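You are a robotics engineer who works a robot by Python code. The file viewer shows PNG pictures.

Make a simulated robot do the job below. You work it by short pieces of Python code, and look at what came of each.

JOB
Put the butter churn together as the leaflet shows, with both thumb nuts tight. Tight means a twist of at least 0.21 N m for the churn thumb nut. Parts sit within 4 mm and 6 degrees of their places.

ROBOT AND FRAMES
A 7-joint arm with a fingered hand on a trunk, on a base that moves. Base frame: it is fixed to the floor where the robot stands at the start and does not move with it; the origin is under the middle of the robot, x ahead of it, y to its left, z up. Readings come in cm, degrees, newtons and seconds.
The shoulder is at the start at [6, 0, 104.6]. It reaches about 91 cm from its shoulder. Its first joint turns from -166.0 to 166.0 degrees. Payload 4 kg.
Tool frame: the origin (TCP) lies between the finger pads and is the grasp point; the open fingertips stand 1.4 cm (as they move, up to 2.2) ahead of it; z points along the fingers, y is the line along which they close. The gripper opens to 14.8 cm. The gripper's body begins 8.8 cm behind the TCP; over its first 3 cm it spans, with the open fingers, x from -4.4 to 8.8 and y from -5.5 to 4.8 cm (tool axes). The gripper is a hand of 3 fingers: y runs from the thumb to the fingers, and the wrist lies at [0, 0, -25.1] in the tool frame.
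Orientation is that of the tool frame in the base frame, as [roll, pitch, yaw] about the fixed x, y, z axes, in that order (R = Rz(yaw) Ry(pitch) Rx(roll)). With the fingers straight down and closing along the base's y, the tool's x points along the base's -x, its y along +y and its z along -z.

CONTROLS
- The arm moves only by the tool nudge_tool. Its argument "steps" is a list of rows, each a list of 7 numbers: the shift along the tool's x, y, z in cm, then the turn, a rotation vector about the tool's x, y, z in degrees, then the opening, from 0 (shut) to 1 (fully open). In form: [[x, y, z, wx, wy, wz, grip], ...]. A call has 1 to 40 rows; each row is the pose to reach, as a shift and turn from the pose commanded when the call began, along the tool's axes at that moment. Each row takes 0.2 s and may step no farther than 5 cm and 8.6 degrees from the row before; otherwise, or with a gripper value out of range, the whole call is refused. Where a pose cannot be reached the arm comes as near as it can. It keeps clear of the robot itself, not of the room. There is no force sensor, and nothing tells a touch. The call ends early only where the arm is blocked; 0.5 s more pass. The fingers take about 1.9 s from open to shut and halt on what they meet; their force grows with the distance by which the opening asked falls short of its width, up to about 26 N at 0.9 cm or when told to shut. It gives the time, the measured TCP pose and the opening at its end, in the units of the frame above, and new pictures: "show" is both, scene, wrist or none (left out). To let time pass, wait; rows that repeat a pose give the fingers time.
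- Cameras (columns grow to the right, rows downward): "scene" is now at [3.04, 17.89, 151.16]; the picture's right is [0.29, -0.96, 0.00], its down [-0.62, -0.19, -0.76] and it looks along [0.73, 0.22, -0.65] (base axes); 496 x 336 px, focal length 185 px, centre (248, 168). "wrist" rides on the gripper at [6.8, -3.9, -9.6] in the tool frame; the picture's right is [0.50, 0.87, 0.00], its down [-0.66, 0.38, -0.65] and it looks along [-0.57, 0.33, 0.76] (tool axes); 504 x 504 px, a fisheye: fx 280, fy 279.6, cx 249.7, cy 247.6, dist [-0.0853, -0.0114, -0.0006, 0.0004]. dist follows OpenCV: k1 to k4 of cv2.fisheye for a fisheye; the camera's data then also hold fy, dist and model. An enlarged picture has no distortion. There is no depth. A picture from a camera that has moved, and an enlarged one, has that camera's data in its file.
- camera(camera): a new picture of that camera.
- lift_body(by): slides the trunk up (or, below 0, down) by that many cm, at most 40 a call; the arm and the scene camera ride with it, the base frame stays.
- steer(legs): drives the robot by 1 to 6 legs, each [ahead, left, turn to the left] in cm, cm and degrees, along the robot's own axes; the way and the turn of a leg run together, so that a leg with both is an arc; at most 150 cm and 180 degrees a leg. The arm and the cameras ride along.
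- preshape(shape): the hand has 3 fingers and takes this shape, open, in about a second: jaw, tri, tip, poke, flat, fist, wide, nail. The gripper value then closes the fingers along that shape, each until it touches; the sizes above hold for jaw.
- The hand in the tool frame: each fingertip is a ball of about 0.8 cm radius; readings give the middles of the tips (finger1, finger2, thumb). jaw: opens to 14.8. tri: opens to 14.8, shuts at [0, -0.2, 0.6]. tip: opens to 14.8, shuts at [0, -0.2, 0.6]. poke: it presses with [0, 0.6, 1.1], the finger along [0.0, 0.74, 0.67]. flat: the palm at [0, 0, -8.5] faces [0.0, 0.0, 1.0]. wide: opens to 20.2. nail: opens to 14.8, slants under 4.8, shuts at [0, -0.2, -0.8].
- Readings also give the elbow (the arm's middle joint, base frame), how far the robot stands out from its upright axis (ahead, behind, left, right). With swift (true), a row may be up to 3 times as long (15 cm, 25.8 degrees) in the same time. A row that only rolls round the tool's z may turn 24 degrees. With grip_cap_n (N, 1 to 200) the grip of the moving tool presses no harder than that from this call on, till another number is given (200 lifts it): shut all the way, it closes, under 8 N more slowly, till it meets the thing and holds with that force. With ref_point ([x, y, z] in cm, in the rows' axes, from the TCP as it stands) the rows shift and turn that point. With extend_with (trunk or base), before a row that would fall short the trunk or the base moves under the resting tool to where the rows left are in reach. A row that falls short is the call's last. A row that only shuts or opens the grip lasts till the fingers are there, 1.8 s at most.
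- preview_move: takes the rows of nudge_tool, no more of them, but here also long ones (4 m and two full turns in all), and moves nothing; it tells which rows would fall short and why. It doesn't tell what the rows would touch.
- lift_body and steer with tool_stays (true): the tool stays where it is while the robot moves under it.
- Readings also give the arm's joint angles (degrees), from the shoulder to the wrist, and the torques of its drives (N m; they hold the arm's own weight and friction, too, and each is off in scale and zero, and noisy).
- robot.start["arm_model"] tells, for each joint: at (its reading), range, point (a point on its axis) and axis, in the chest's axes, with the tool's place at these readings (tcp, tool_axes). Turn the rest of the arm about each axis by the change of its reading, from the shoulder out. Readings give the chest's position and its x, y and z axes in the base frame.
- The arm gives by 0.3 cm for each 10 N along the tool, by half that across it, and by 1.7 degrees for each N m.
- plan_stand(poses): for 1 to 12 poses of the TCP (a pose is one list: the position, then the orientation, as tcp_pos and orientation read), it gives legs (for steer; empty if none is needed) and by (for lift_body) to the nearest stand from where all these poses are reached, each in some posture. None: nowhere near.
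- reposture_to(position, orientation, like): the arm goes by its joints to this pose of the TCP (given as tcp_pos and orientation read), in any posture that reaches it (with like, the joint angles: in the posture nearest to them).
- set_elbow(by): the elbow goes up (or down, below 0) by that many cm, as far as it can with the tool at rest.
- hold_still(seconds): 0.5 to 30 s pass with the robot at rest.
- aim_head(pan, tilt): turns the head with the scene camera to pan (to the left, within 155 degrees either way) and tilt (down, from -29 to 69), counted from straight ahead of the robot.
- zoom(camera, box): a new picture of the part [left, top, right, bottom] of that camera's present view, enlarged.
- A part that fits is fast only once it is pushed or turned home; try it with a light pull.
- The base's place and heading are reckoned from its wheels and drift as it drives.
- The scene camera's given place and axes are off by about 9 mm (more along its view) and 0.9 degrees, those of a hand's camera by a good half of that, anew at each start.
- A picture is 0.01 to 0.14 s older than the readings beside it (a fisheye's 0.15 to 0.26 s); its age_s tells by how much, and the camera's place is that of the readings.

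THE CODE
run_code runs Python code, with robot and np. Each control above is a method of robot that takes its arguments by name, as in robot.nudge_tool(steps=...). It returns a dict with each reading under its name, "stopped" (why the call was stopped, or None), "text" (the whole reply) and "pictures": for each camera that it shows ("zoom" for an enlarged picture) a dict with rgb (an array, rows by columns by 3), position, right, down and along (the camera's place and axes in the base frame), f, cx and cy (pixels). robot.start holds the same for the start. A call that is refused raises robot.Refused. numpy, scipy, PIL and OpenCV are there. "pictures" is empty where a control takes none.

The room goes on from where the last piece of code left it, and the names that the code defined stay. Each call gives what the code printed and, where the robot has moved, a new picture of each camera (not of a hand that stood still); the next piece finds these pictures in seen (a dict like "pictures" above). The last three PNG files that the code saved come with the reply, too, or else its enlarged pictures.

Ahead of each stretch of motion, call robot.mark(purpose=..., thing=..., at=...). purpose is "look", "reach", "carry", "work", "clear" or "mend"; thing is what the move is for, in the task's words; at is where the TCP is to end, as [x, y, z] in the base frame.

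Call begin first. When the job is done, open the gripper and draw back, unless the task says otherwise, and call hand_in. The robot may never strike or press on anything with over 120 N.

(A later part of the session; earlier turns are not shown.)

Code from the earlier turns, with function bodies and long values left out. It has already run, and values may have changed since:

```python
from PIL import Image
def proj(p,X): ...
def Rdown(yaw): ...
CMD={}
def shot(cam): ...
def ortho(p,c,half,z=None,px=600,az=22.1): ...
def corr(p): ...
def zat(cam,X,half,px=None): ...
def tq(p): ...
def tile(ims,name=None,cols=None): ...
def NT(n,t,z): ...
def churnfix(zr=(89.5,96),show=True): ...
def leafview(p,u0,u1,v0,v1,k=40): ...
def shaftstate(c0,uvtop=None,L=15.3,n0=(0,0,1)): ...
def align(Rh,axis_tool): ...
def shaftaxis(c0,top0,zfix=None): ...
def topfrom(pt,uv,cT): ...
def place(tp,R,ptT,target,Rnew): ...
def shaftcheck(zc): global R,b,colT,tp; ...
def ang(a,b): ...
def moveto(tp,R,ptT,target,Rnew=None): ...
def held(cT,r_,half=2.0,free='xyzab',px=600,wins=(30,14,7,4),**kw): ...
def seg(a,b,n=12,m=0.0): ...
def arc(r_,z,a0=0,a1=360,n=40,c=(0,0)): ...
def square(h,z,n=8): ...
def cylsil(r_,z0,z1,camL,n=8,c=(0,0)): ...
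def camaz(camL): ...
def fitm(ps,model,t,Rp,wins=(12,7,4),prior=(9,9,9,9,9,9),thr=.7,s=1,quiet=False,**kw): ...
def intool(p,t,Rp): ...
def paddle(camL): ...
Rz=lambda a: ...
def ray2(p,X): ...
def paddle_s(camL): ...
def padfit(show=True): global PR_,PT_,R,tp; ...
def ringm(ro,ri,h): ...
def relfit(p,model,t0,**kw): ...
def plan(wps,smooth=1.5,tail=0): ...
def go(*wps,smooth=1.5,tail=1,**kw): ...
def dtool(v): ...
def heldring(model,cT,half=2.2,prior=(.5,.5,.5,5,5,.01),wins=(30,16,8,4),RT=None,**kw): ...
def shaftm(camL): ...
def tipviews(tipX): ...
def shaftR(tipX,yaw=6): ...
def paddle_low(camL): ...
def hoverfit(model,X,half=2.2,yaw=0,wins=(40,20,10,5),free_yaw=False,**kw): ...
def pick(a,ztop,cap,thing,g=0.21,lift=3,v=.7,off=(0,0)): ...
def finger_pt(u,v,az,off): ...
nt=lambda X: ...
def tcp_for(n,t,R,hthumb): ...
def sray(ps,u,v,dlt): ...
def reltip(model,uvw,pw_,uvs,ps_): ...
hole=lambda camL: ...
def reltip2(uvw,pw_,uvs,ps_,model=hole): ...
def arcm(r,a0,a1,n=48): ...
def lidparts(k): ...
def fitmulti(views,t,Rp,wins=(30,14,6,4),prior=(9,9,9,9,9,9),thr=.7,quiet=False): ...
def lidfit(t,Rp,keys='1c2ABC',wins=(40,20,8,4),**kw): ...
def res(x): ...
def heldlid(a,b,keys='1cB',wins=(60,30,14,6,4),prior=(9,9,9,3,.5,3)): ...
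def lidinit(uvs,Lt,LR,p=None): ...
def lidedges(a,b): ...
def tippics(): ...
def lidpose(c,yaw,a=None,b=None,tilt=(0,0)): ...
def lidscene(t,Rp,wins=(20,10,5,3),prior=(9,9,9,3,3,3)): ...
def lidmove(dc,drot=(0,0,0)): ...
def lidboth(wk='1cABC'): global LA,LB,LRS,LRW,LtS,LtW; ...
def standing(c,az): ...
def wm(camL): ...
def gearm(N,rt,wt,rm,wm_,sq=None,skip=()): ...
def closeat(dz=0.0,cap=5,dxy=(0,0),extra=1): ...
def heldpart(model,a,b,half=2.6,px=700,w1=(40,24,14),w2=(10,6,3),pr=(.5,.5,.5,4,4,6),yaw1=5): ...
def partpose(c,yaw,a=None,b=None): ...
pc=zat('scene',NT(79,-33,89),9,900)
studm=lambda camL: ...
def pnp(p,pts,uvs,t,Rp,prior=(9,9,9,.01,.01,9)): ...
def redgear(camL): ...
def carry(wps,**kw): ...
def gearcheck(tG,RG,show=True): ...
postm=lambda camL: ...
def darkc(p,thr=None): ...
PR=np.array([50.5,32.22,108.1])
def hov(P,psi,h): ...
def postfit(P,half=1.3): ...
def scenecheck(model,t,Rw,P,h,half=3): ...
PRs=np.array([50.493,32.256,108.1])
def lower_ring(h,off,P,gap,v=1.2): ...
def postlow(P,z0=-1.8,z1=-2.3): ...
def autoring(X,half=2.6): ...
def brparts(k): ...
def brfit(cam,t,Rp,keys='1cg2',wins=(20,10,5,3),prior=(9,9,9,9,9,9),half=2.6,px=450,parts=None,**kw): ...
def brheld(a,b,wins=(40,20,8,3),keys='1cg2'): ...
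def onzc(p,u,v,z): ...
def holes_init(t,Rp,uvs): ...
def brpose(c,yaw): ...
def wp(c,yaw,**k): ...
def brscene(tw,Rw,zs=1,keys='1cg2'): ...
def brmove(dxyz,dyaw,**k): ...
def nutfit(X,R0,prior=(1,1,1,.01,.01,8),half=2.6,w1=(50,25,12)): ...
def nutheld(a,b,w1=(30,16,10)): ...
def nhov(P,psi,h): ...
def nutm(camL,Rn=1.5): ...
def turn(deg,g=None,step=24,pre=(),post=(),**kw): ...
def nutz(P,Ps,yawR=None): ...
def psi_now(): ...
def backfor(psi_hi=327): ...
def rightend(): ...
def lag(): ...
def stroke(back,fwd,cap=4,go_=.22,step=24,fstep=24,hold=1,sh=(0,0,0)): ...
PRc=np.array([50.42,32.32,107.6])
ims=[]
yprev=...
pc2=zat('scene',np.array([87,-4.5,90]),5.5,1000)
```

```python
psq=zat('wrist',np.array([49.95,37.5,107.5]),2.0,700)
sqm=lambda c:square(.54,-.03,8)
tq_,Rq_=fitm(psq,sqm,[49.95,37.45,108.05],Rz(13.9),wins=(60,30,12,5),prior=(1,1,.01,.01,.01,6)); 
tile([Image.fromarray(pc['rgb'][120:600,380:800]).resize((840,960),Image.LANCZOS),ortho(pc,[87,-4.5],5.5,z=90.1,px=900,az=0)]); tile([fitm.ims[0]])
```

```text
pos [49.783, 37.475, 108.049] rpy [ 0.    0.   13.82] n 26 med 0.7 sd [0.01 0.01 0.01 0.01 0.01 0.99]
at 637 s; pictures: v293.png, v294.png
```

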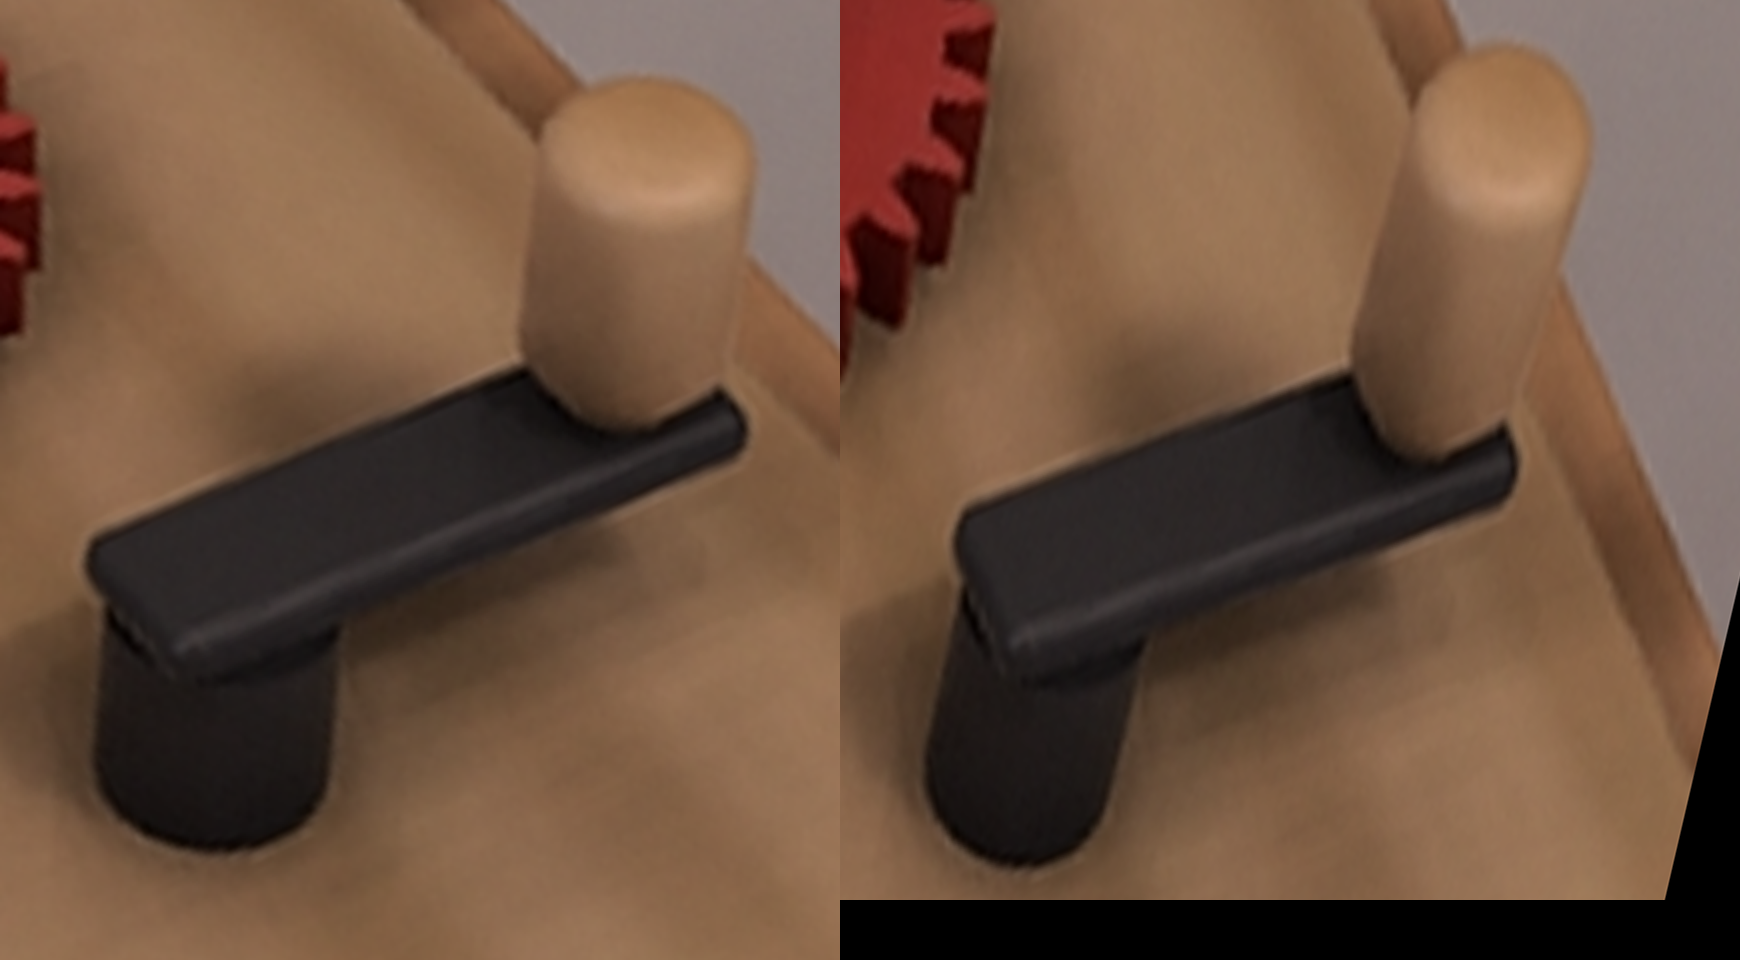

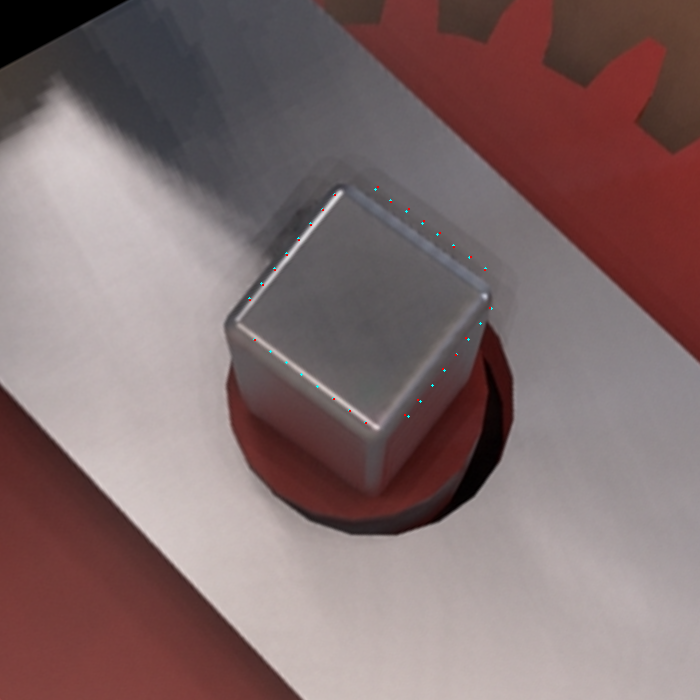

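```python
robot.mark(purpose='clear',thing='right thumb nut',at=[50.5,32.3,112.5])
r=go(dict(d=[0,0,.05],g=.22,T=3),dict(d=[0,0,2.4],v=1.4),dict(d=[0,0,2.6],v=2.6),tail=1)
print(r['text'])
```

```text
t 639.4 tcp [50.5, 32.0, 112.49] [179.8, -0.2, 50.9] err [-0.03 -0.26 -0.11] [ 0.03 -0.28 -0.1 ] w 3.28 q [-64.1, 12.6, -32.1, 104.1, 7.1, 65.3, 91.0] tq [0.3, -9.14, -0.67, -5.98, 0.13, 0.06, -0.03] 
clock: 639.4
tcp_pos: [50.5, 32.0, 112.49]
orientation: [179.8, -0.2, 50.9]
width: 3.28
shape: tri
fingertips: [[2.08, 1.21, 0.67], [-2.09, 1.29, 0.59], [-0.06, -2.42, 0.67]]
joint angles: [-64.1, 12.6, -32.1, 104.1, 7.1, 65.3, 91.0]
joint torques: [0.3, -9.14, -0.67, -5.98, 0.13, 0.06, -0.03]
elbow: [31.86, 7.33, 147.56]
joints allow a turn about the tool's z of: [130.0, -270.0]
trunk travel left (down, up): [-59.3, -0.3]
robot x, y, heading: [23.51, -4.92, 22.0]
stands out: [45.4, 35.1, 33.6, 32.4]
chest position: [23.59, -5.05, 115.78]
chest axes: [[0.9257, 0.3782, 0.0], [-0.3782, 0.9257, -0.0001], [0.0, 0.0001, 1.0]]
head pan, tilt: [0.0, 52.1]
at 639 s; pictures: scene, wrist
```

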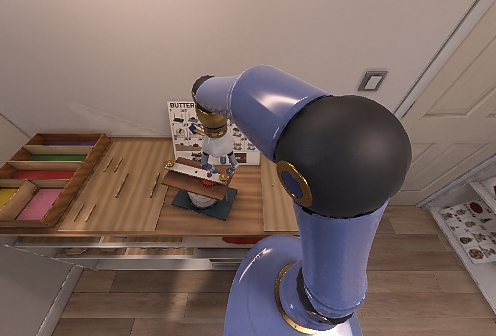

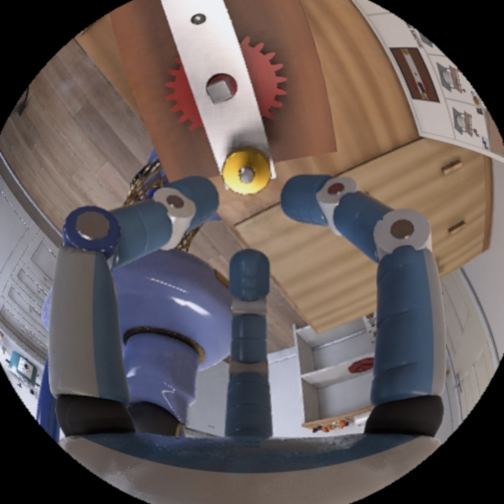

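```python
pw=shot('wrist')
SQ=np.array([49.9,37.5,108.05])
zw=zat('wrist',SQ,2.2)
zs=zat('scene',SQ,4)
from PIL import Image
o=ortho(zw,SQ,1.6,z=108.05,px=640,az=13.8)
Image.fromarray(o if isinstance(o,np.ndarray) else np.array(o)).save('o1.png')
Image.fromarray(zs['rgb']).save('o2.png')
Image.fromarray(pc['rgb']).save('o3.png')
print(zw['position'],zs['position'])
import dis
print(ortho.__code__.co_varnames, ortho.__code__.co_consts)
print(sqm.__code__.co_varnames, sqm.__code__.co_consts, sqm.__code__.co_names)
```

```text
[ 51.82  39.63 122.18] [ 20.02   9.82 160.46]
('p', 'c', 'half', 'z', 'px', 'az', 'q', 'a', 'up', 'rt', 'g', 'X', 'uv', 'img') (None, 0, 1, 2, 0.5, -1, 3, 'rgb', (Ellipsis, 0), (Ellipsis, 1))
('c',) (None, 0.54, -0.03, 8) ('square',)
at 639 s; pictures: o1.png, o2.png, o3.png
```

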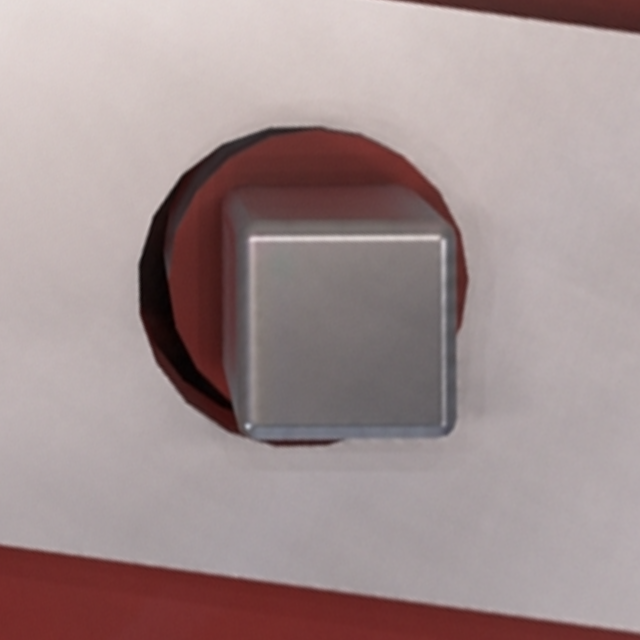

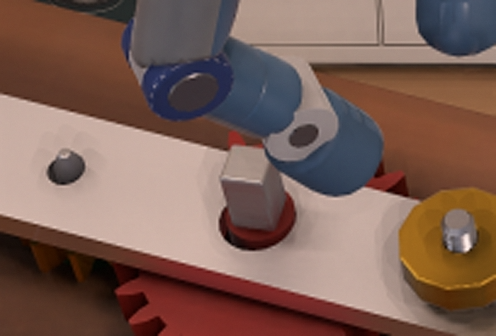

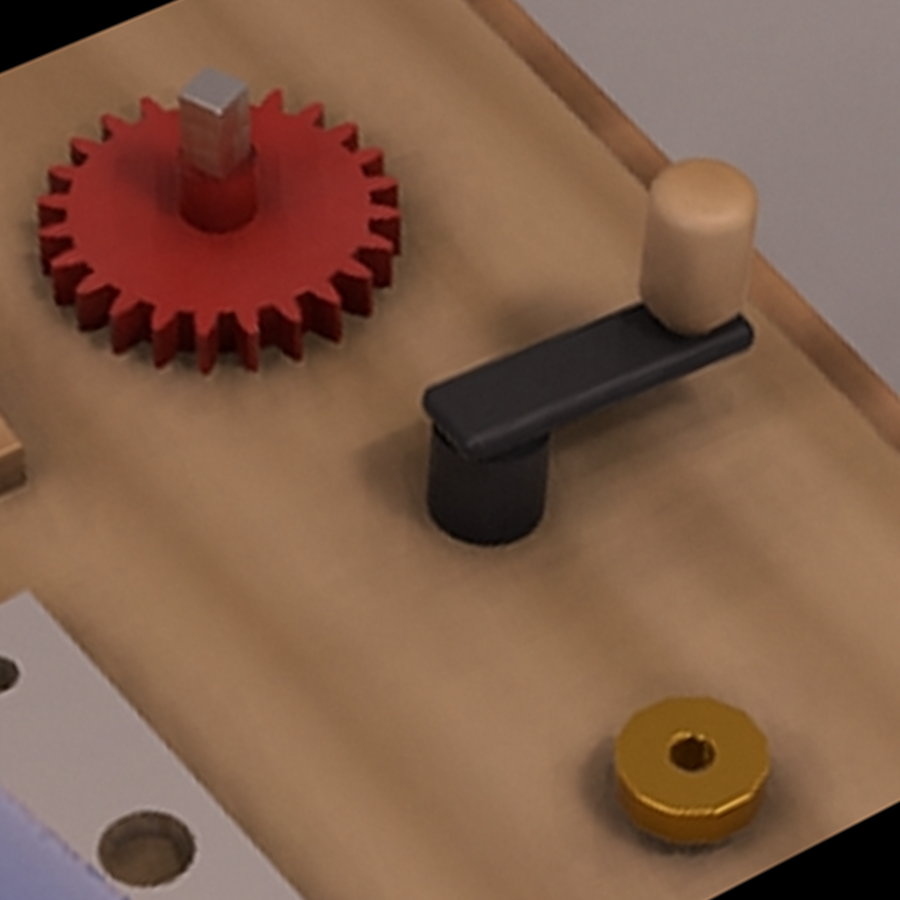

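```python
SQw=np.array([49.88,37.36,108.05])
CH=np.array([85.83,-1.73,87.03])
robot.mark(purpose='reach',thing='crank',at=[85.8,-1.7,89.1])
r=carry([dict(p=NT(64,3,112.5),R=Rdown(43),g=.25,v=3.5),dict(p=NT(73,-17,105),R=Rdown(31),g=.28,v=4.5),dict(p=[CH[0]-.3,CH[1]+.8,98.0],R=Rdown(21),g=.30,v=4.0),dict(p=[CH[0],CH[1],95.6],R=Rdown(20),g=.30,v=1.5)],tail=2)
```

```text
Traceback (most recent call last):
  File "code314", line 4, in <module>
    r=carry([dict(p=NT(64,3,112.5),R=Rdown(43),g=.25,v=3.5),dict(p=NT(73,-17,105),R=Rdown(31),g=.28,v=4.5),dict(p=[CH[0]-.3,CH[1]+.8,98.0],R=Rdown(21),g=.30,v=4.0),dict(p=[CH[0],CH[1],95.6],R=Rdown(20),g=.30,v=1.5)],tail=2)
  File "code226", line 5, in carry
    return go(*wps,tail=1,**kw)
TypeError: go() got multiple values for keyword argument 'tail'
at 639 s; pictures: scene, wrist
```

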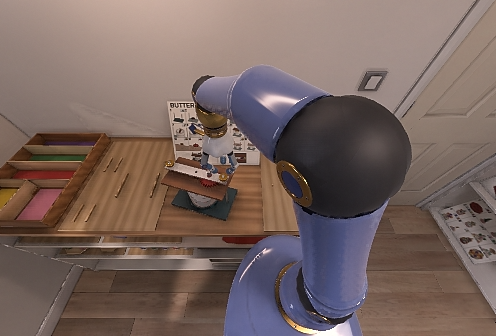

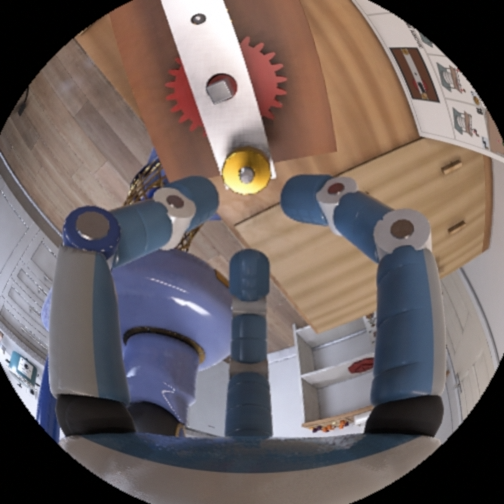

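```python
print(CMD['p'])
robot.mark(purpose='reach',thing='crank',at=[85.8,-1.7,89.1])
r=carry([dict(p=NT(64,3,112.5),R=Rdown(43),g=.25,v=3.5),dict(p=NT(73,-17,105),R=Rdown(31),g=.28,v=4.5),dict(p=[CH[0]-.3,CH[1]+.8,98.0],R=Rdown(21),g=.30,v=4.0),dict(p=[CH[0],CH[1],95.6],R=Rdown(20),g=.30,v=1.2)])
```

```text
[ 50.53  32.26 112.6 ]
t 643.1 tcp [85.84, -1.73, 95.63] [-179.7, 0.1, 20.3] err [0.01 0.   0.03] [0.25 0.2  0.3 ] w 4.27 q [1.1, 53.7, -35.4, 74.4, 32.1, 62.0, 51.4] tq [0.61, -17.57, -3.21, -4.68, 0.1, -0.07, -0.04]
at 643 s; pictures: scene, wrist
```

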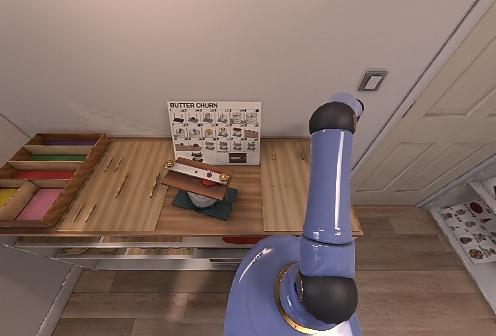

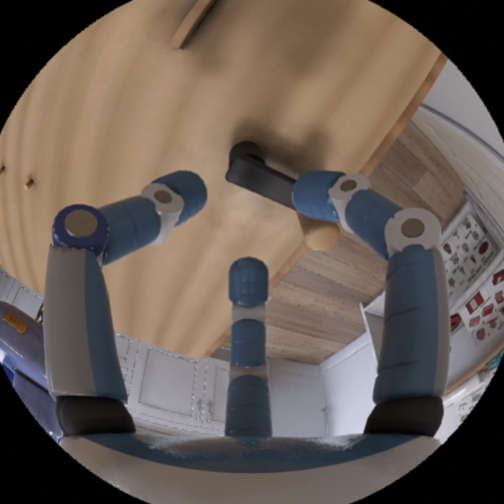

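```python
pw=shot('wrist')
zc=zat('wrist',np.array([86.7,-4.0,89.5]),6.0)
zh=zat('wrist',np.array([85.83,-1.73,88.6]),2.6)
zsq=zat('scene',np.array([49.95,37.5,107.3]),3.0)
zl=robot.zoom(camera='scene',box=[205,133,265,173])['pictures']['zoom']
tile([zc['rgb'],zh['rgb']],'o1.png')
tile([zsq['rgb'],zl['rgb']],'o2.png')
o=ortho(zc,np.array([86.7,-4.0,90.15]),5,z=90.15,px=800,az=20)
Image.fromarray(np.array(o)).save('o3.png')
print(zc['position'])
```

```text
Traceback (most recent call last):
  File "code316", line 6, in <module>
    tile([zc['rgb'],zh['rgb']],'o1.png')
    ~~~~^^^^^^^^^^^^^^^^^^^^^^^^^^^^^^^^
  File "code36", line 5, in tile
    o=Image.new('RGB',(max(sum(i.width for i in r_) for r_ in rows),sum(max(i.height for i in r_) for r_ in rows))); y=0
                       ~~~^^^^^^^^^^^^^^^^^^^^^^^^^^^^^^^^^^^^^^^^^
  File "code36", line 5, in <genexpr>
    o=Image.new('RGB',(max(sum(i.width for i in r_) for r_ in rows),sum(max(i.height for i in r_) for r_ in rows))); y=0
                           ~~~^^^^^^^^^^^^^^^^^^^^^
  File "code36", line 5, in <genexpr>
    o=Image.new('RGB',(max(sum(i.width for i in r_) for r_ in rows),sum(max(i.height for i in r_) for r_ in rows))); y=0
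                               ^^^^^^^
AttributeError: 'numpy.ndarray' object has no attribute 'width'
at 643 s; pictures: 1910_zoom.png, 1912_zoom.png, 1913_zoom.png
```

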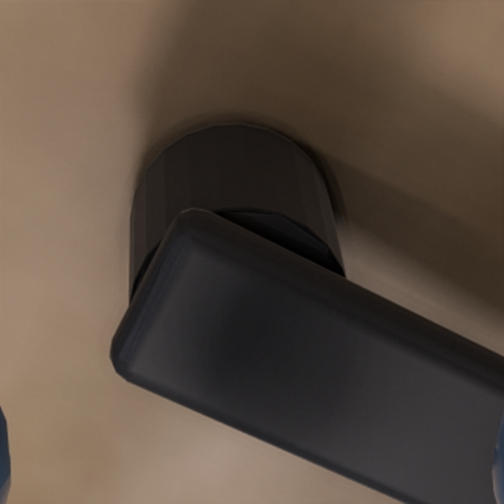

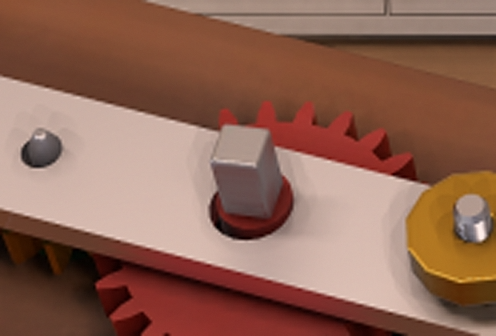

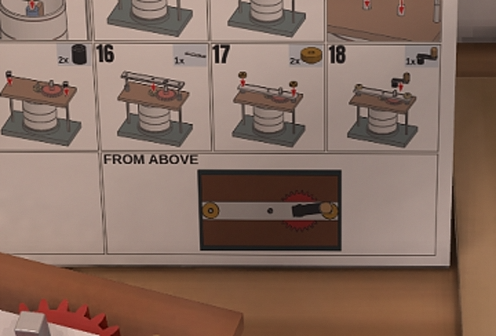

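```python
def gam(a,g=0.55): return (255*(np.asarray(a)/255.)**g).astype(np.uint8)
I=Image.fromarray
tile([I(gam(zc['rgb'])),I(gam(zh['rgb'],0.5))],'o1.png')
o=ortho(zc,np.array([86.7,-4.0,89.85]),5,z=89.85,px=800,az=20)
I(gam(np.array(o))).save('o3.png')
o=ortho(zh,np.array([85.83,-1.73,87.03]),2,z=87.03,px=600,az=50)
I(gam(np.array(o))).save('o2.png')
print(zc['position'])
```

```text
[ 90.87   4.22 105.2 ]
at 643 s; pictures: v295.png, o3.png, o2.png
```

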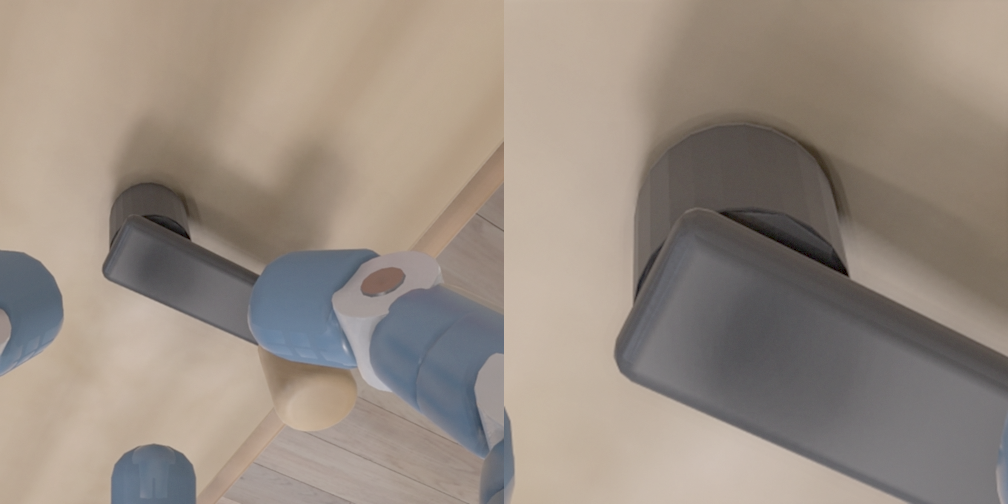

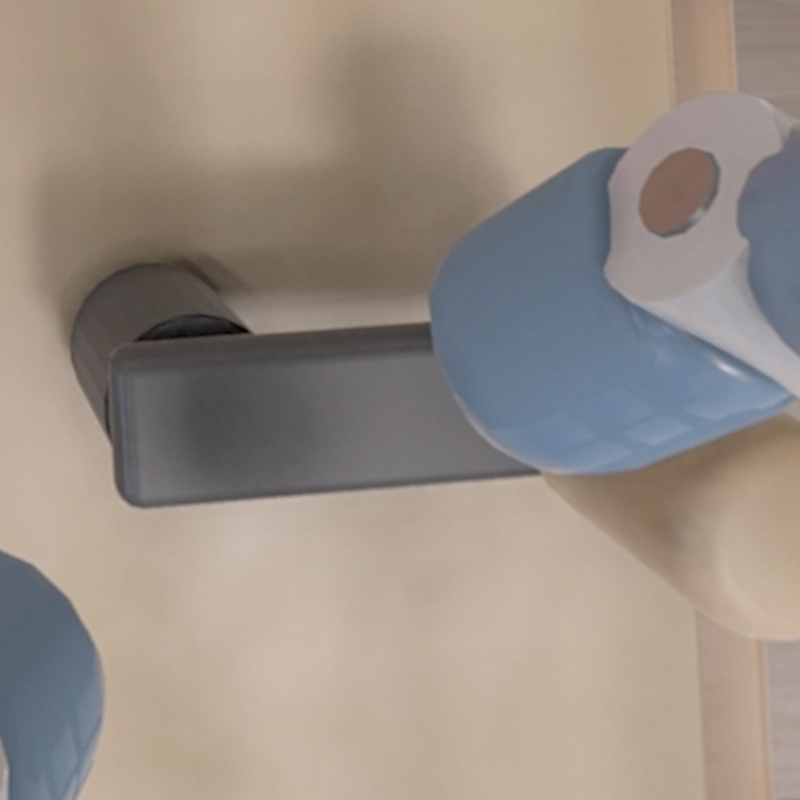

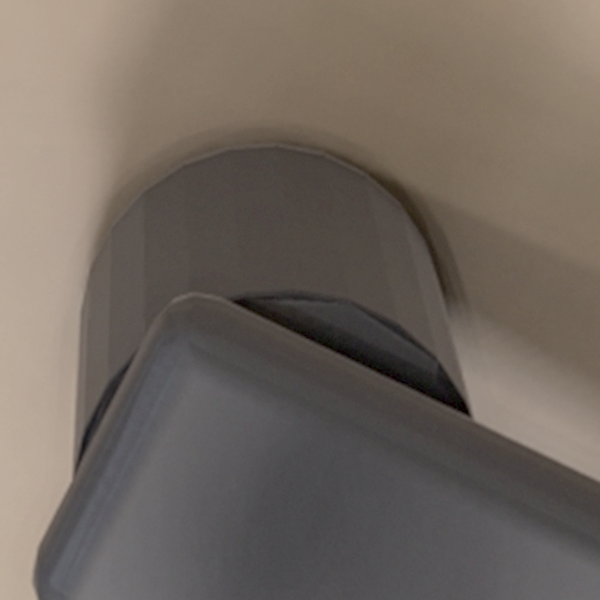

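```python
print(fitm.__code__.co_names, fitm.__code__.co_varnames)
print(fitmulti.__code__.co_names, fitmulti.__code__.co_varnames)
print(cylsil(1.2,0,2,np.array([5,5,10.]))[0][0][:2] if isinstance(cylsil(1.2,0,2,np.array([5,5,10.])),list) else type(cylsil(1.2,0,2,np.array([5,5,10.]))))
print(type(seg([0,0,0],[1,0,0])),type(arc(1,0)),type(square(1,0)))
from scipy.ndimage import map_coordinates, gaussian_filter
def edgepts(p,A,B,n=15,w=8,g=0.5,sign=0):
    img=gaussian_filter((p['rgb'].astype(float).mean(2)/255)**g,0.8)
    A=np.array(A,float);B=np.array(B,float);d=(B-A)/np.linalg.norm(B-A);nr=np.array([-d[1],d[0]])
    out=[]
    for s in np.linspace(0,1,n):
        c=A+s*(B-A);ts=np.arange(-w,w+.01,.25);P=c+ts[:,None]*nr
        v=map_coordinates(img,[P[:,1],P[:,0]],order=1);gr=np.gradient(v)
        k=np.argmax(np.abs(gr) if sign==0 else sign*gr);out.append(P[k])
    return np.array(out)
e1=edgepts(zh,(355,280),(490,348));e2=edgepts(zh,(140,388),(385,497))
for z in (89.6,89.9,90.2):
    for e in (e1,e2):
        X=np.array([onzc(zh,u,v,z) for u,v in e]);d=np.linalg.svd(X-X.mean(0))[2][0];d*=np.sign(d[0])
        print(z,np.degrees(np.arctan2(d[1],d[0])).round(2),X.mean(0).round(2),np.abs((X-X.mean(0))@np.array([-d[1],d[0],0])).max().round(3))
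```

```text
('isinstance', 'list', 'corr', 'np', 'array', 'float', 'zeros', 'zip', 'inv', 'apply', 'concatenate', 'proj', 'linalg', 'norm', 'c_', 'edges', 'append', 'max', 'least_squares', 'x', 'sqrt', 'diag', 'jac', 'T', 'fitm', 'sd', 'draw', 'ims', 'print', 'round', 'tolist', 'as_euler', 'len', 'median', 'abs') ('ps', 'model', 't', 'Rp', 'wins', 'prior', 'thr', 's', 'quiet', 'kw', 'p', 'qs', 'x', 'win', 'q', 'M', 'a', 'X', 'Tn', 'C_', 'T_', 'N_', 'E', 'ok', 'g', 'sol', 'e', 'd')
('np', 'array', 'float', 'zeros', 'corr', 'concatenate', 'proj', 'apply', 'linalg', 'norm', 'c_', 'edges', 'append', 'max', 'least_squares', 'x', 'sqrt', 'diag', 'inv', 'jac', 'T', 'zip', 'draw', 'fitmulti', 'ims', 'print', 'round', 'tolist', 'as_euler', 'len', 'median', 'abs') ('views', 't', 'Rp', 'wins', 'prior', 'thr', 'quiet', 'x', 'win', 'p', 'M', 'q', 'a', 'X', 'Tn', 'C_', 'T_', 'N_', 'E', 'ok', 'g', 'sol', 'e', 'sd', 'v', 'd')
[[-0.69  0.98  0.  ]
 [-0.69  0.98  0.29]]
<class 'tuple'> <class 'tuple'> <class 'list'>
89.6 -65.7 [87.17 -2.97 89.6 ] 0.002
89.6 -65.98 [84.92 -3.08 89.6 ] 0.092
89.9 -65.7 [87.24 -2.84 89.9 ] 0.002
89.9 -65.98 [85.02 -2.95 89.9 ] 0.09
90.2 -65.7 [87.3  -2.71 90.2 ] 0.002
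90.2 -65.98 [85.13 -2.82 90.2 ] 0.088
at 643 s; pictures: none, as the robot has not moved
```

```python
def gp(p,g=0.5):
    q=dict(p);q['rgb']=gam(p['rgb'],g);return q
from scipy.spatial.transform import Rotation as Rot
zhg=gp(zh)
# hub silhouettes
eL=edgepts(zh,(131,215),(129,290),n=10,w=6);eR=edgepts(zh,(331,205),(345,268),n=10,w=6,sign=0)
ang=np.radians(np.linspace(200,335,16))
eB=[]
for a in ang:
    c=np.array([232,218]);d=np.array([np.cos(a),np.sin(a)*0.93]);P=c+98*d;t_=np.array([-d[1],d[0]])
    eB.append(edgepts(zh,P-t_*.5,P+t_*.5,n=1,w=7)[0])
eB=np.array(eB)
from scipy.optimize import least_squares
XB=np.array([onzc(zh,u,v,87.03) for u,v in eB])
s=least_squares(lambda x:np.hypot(XB[:,0]-x[0],XB[:,1]-x[1])-x[2],[85.6,-1.7,1.2],loss='soft_l1',f_scale=.02);print(s.x.round(3),s.fun.round(2))
cam=corr(zh)['position']
for e in (eL,eR):
    X=np.array([onzc(zh,u,v,87.03) for u,v in e]);d=X[:,:2]-np.array(cam)[:2];d/=np.linalg.norm(d,axis=1)[:,None]
    print(np.cross(np.c_[d,np.zeros(len(d))],np.r_[s.x[:2]-np.array(cam)[:2],0])[:,2].round(2))
im=I(zhg['rgb']).resize((1008,1008));from PIL import ImageDraw
dr=ImageDraw.Draw(im)
for u,v in np.r_[eL,eR,eB,e1,e2]: dr.ellipse([2*u-1,2*v-1,2*u+3,2*v+3],fill='red')
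im.save('o1.png')
```

```text
[85.51 -1.76  1.25] [ 0.    0.05 -0.01 -0.   -0.01 -0.   -0.01 -0.   -0.   -0.01  0.    0.05  0.01  0.01 -0.01 -0.02]
[1.24 1.23 1.21 1.2  1.18 1.18 1.16 1.15 1.08 1.09]
[-1.19 -1.21 -1.21 -1.2  -1.23 -1.23 -1.25 -1.26 -1.21 -1.26]
at 643 s; pictures: o1.png
```

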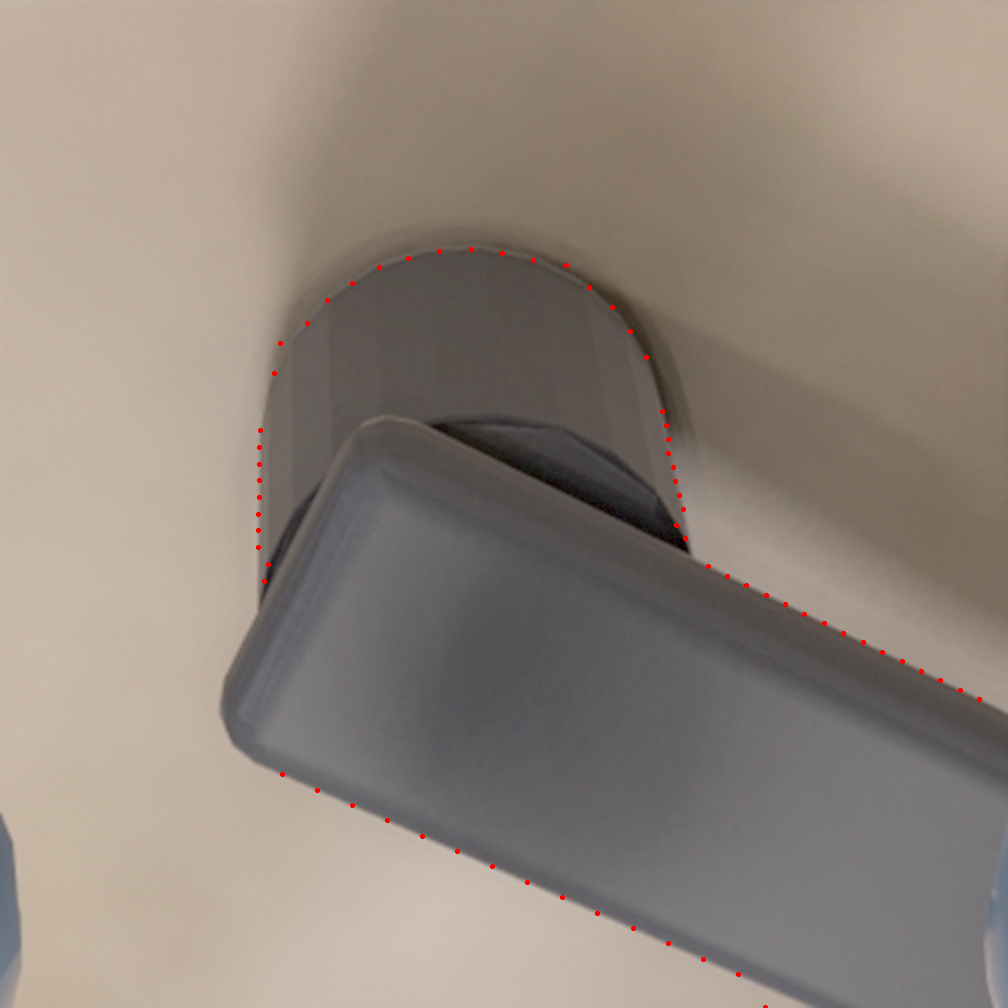

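```python
s=least_squares(lambda x:np.hypot(XB[:,0]-x[0],XB[:,1]-x[1])-1.21,[85.6,-1.7],loss='soft_l1',f_scale=.02);print(s.x.round(3))
hc=s.x
for uv in [(455/2,421/2),(500/2,415/2),(565/2,425/2),(660/2,493/2),(300/2,508/2)]:
    zs_=np.arange(88,91,.01);rr=[np.hypot(*(onzc(zh,*uv,z)[:2]-hc)) for z in zs_]
    k=np.argmin(np.abs(np.array(rr[:220])-1.2));print(uv,zs_[k].round(2))
da=np.array([np.cos(np.radians(-65.7)),np.sin(np.radians(-65.7))]);na=np.array([-da[1],da[0]])
for z in (89.4,89.6,89.8,90.0,90.2):
    print(z,[round(float((onzc(zh,*e[k],z)[:2]-hc)@na),2) for e,k in ((e1,5),(e2,3))], 'rear',round(float((onzc(zh,280/2,570/2,z)[:2]-hc)@da),2))
# knob
for z in (92.6,93,93.4):
    X=onzc(zc,318,393,z);print(z,X.round(2),((X[:2]-hc)@da).round(2),((X[:2]-hc)@na).round(2))
```

```text
[85.54 -1.72]
(227.5, 210.5) 89.57
(250.0, 207.5) 89.44
(282.5, 212.5) 89.28
(330.0, 246.5) 88.83
(150.0, 254.0) 89.95
89.4 [0.91, -1.22] rear -1.0
89.6 [0.98, -1.12] rear -1.03
89.8 [1.05, -1.02] rear -1.05
90.0 [1.13, -0.92] rear -1.08
90.2 [1.2, -0.82] rear -1.1
92.6 [87.58 -6.55 92.6 ] 5.24 -0.13
93 [87.67 -6.22 93.  ] 4.98 0.09
93.4 [87.76 -5.9  93.4 ] 4.72 0.31
at 643 s; pictures: none, as the robot has not moved
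```

```python
zh2=zat('wrist',np.array([85.54,-1.72,88.6]),1.75)
a=zh2['rgb'].astype(float);a=np.clip((a-10)/(110-10),0,1)**0.7
I((a*255).astype(np.uint8)).resize((1008,1008),Image.BICUBIC).save('o1.png')
print(pc.keys(), pc.get('position'))
```

```text
dict_keys(['position', 'right', 'down', 'along', 'f', 'cx', 'cy', 'age_s', 'rgb', 'rd', 'cam', 'stand', 'key', 'virt']) [ 20.02   9.82 160.46]
at 643 s; pictures: o1.png
```

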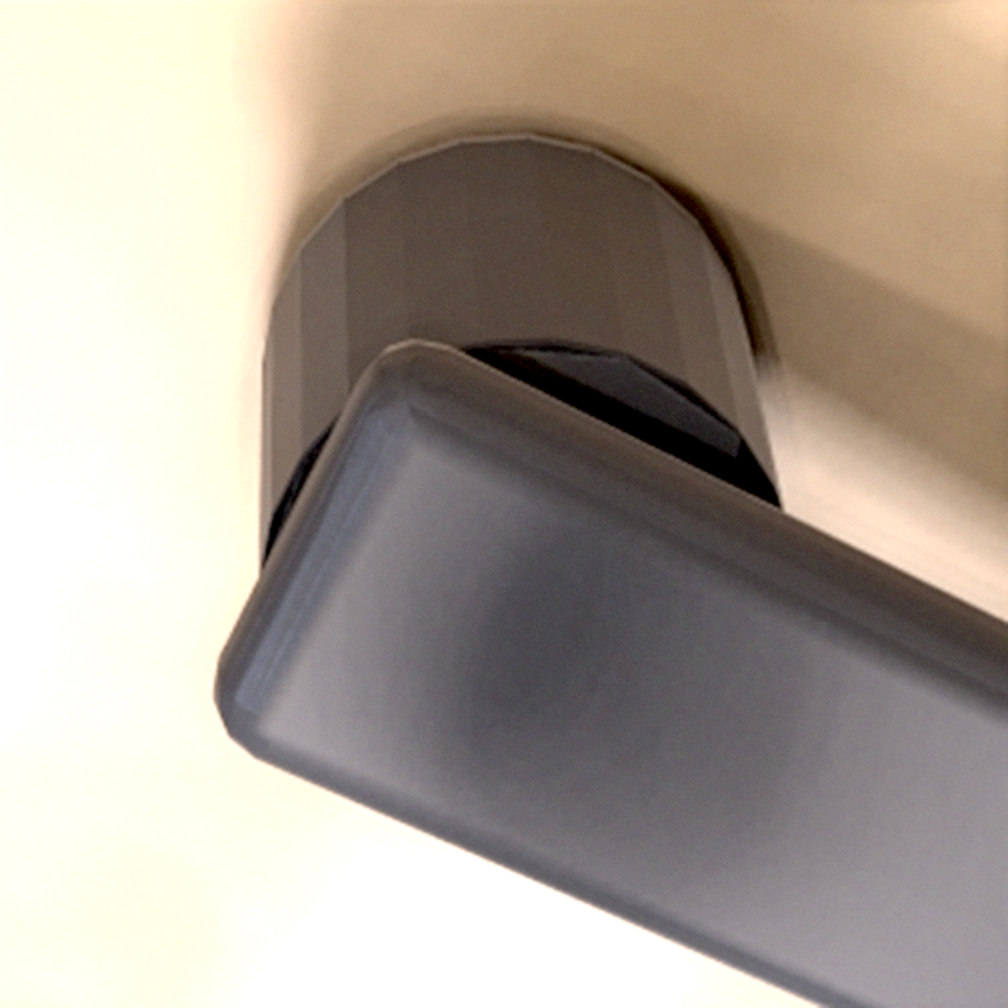

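```python
V=np.array([(272,318),(302,250),(345,200),(400,162),(465,138),(530,135),(596,150),(655,180),(703,232),(738,295)])/2-.25
XV=np.array([onzc(zh2,u,v,87.03) for u,v in V])
s=least_squares(lambda x:np.hypot(XV[:,0]-x[0],XV[:,1]-x[1])-x[2],[85.6,-1.7,1.2]);print(s.x.round(3),s.fun.round(2))
print(np.degrees(np.arctan2(XV[:,1]-s.x[1],XV[:,0]-s.x[0])).round(1))
im=I((a*255).astype(np.uint8)).resize((1008,1008),Image.BICUBIC);dr=ImageDraw.Draw(im)
q=corr(zh2)
for X in XV:
    uv=proj(q,np.array([X+[0,0,h] for h in np.linspace(0,2.1,8)]))*2+.5
    for u,v in uv: dr.ellipse([u-1.5,v-1.5,u+1.5,v+1.5],fill='lime')
im.save('o1.png')
```

```text
[85.55 -1.71  1.2 ] [ 0.01 -0.   -0.01 -0.01  0.    0.    0.    0.01 -0.01 -0.  ]
[125.5 107.8  92.3  76.7  60.8  46.   30.7  15.7  -0.6 -17.6]
at 643 s; pictures: o1.png
```

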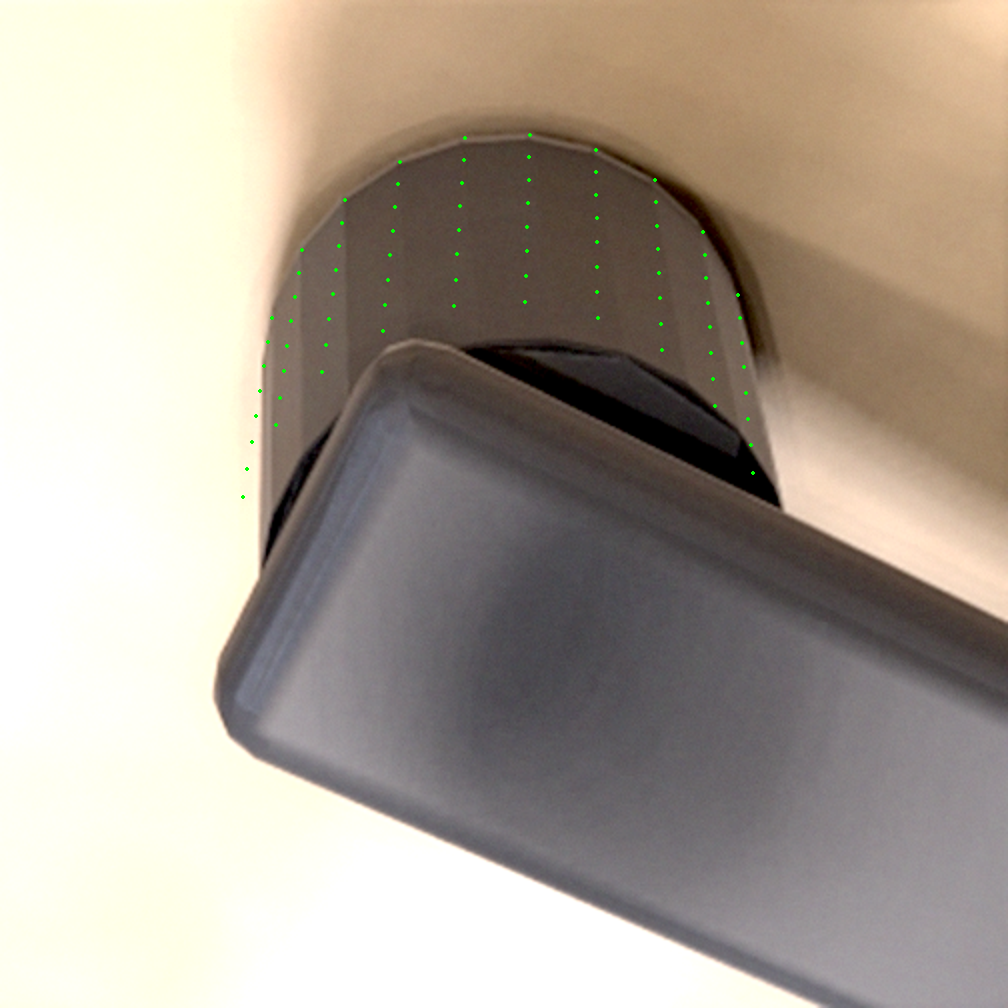

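```python
def drawm(p,M,t,R,name=None,s=1,g=0.6,col='lime'):
    q=corr(p);im=I(gam(p['rgb'],g));im=im.resize((im.width*s,im.height*s),Image.BICUBIC);dr=ImageDraw.Draw(im)
    for pts,_ in M:
        uv=(proj(q,R.apply(pts)+t)+.5)*s-.5
        for u,v in uv: dr.ellipse([u-1,v-1,u+1,v+1],fill=col)
    if name: im.save(name)
    return im
def crk(camL,H=2.5,zt=3.2,KX=5.0,KH=6.4):
    M=[arc(1.2,0),arc(1.2,H)]+cylsil(1.2,0,H,camL)
    for z in (zt,):
        M+=[seg([-1,1,z],[6,1,z],20),seg([-1,-1,z],[6,-1,z],20),seg([-1,-1,z],[-1,1,z]),seg([6,-1,z],[6,1,z])]
    M+=cylsil(1.1,zt,KH,camL,c=(KX,0))+[arc(1.1,KH,c=(KX,0))]
    return M
t0=np.array([85.55,-1.71,87.03]);R0=Rot.from_euler('z',-66,degrees=True)
im1=drawm(pc,crk(R0.inv().apply(np.array(corr(pc)['position'])-t0)),t0,R0).crop((380,120,820,600)).resize((880,960),Image.BICUBIC)
im1.save('o1.png')
im2=drawm(zc,crk(R0.inv().apply(np.array(corr(zc)['position'])-t0)),t0,R0,s=2,name='o2.png')
```

```text
at 643 s; pictures: o1.png, o2.png
```

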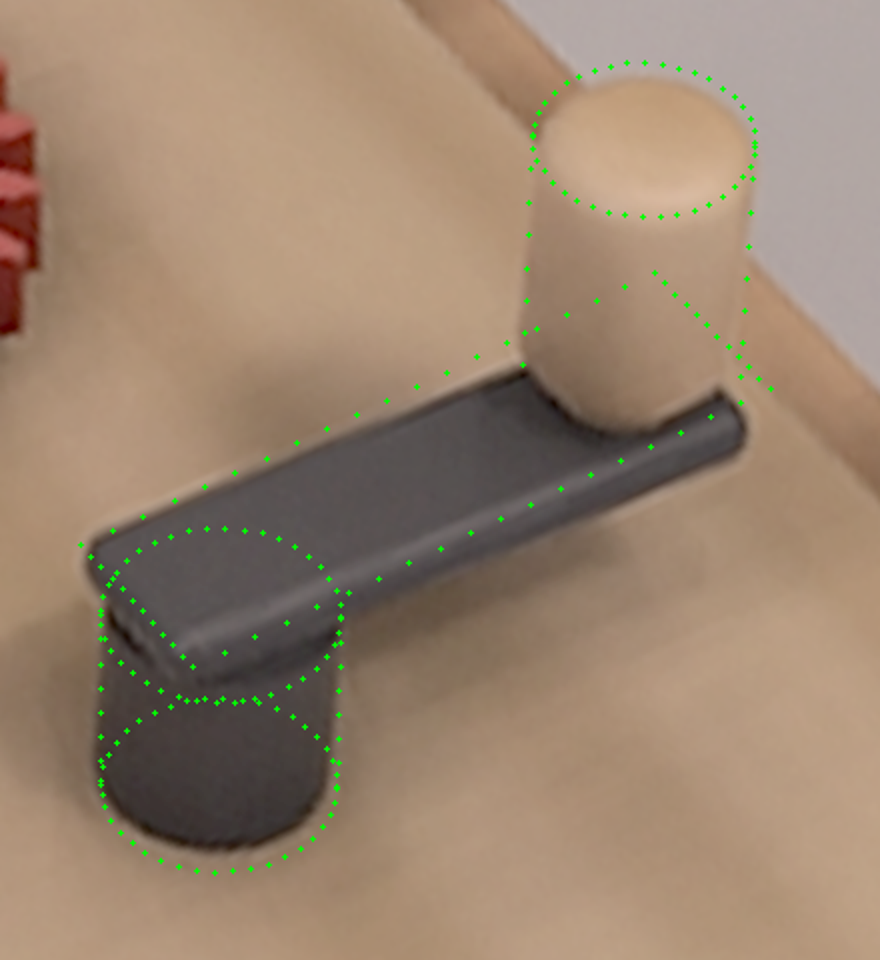

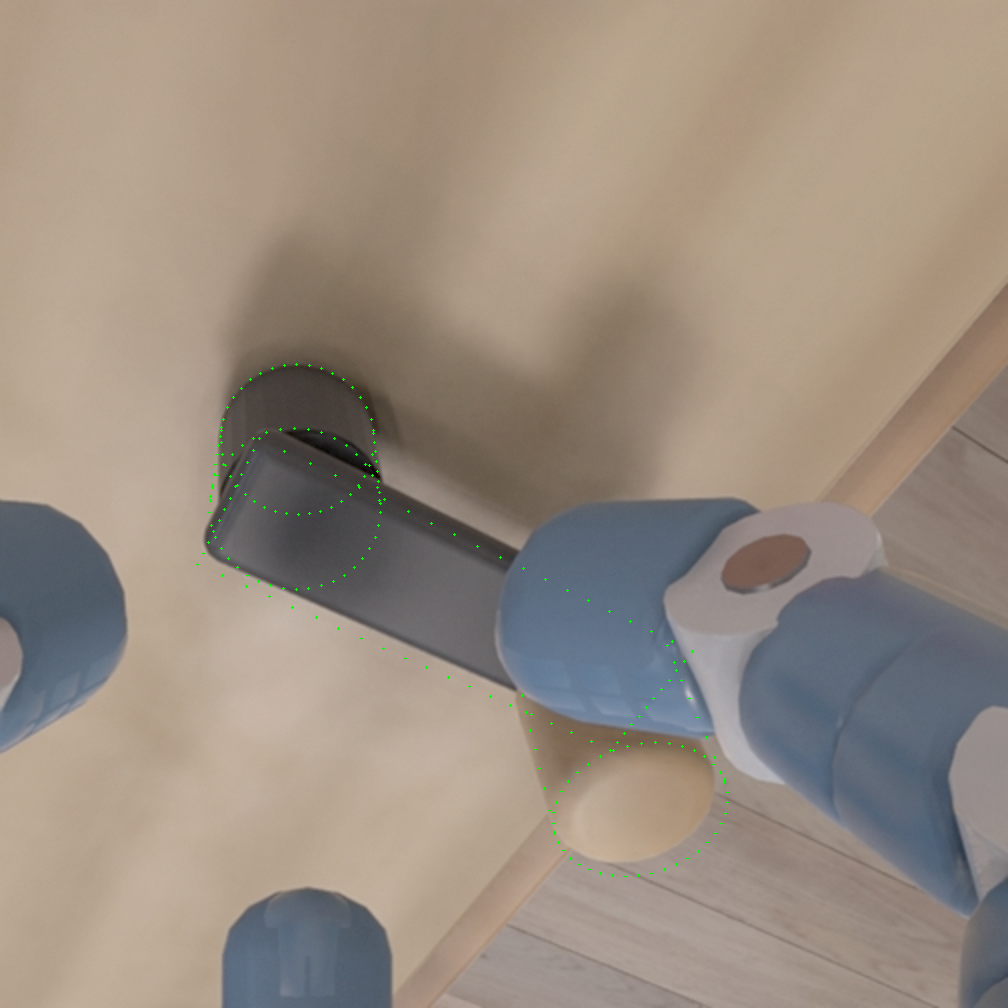

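```python
def ray(p,u,v):
    q=corr(p);X=onzc(p,u,v,80.);d=X-np.array(q['position']);return d/np.linalg.norm(d)
def planeof(p,e):
    D=np.array([ray(p,u,v) for u,v in e]);n=np.linalg.svd(D)[2][-1];res=D@n
    k=np.abs(res)<max(2.5*np.median(np.abs(res)),1e-5);n=np.linalg.svd(D[k])[2][-1]
    return n,np.abs(D[k]@n).max()*p['f']
f1=edgepts(pc,(380+120/2,120+528/2),(380+500/2,120+377/2),n=25,w=5,sign=-1)
f2=edgepts(pc,(380+360/2,120+607/2),(380+720/2,120+465/2),n=25,w=5,sign=1)
e1b=edgepts(zc,(385/2,486/2),(510/2,546/2),n=25,w=4,sign=-1);e2b=edgepts(zc,(240/2,567/2),(505/2,684/2),n=25,w=4,sign=1)
N=[planeof(zh,e1),planeof(zh,e2),planeof(zc,e1b),planeof(zc,e2b),planeof(pc,f1),planeof(pc,f2)]
print([round(x[1],2) for x in N])
d=np.linalg.svd(np.array([x[0] for x in N]))[2][-1];d*=np.sign(d[0])
print('az',np.degrees(np.arctan2(d[1],d[0])),'el',np.degrees(np.arcsin(d[2])),np.degrees(np.array([x[0] for x in N])@d).round(2))
darm=d
# facet lines
L=[((345,215),(346,380)),((302,265),(303,435)),((657,195),(679,365)),((707,250),(733,410)),((263,375),(262,540)),((758,375),(777,485))]
zq=dict(zh2);zq['rgb']=(a*255).astype(np.uint8)
NF=[planeof(zh2,edgepts(zq,np.array(A)/2-.25,np.array(B)/2-.25,n=25,w=2.5,g=1)) for A,B in L]
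print([round(x[1],2) for x in NF])
A_=np.array([x[0] for x in NF]+[darm]);ax=np.linalg.svd(A_)[2][-1];ax*=np.sign(ax[2]);print(ax.round(3),np.degrees(A_@ax).round(2))
print('tilt',np.degrees(np.arccos(ax[2])),'toward',np.degrees(np.arctan2(ax[1],ax[0])))
```

```text
Traceback (most recent call last):
  File "code324", line 2, in ray
    q=corr(p);X=onzc(p,u,v,80.);d=X-np.array(q['position']);return d/np.linalg.norm(d)
  File "code19", line 20, in corr
    q=_corr0(p)
  File "code13", line 8, in corr
    q=dict(p); d=MOUNT[p['cam']]+KC.get(p['key'],0); M=camM(p)
                                                       ~~~~^^^
  File "code10", line 21, in camM
    u,_,vt=np.linalg.svd(M); return u@vt
           ~~~~~~~~~~~~~^^^
RecursionError: maximum recursion depth exceeded
at 643 s; pictures: none, as the robot has not moved
```

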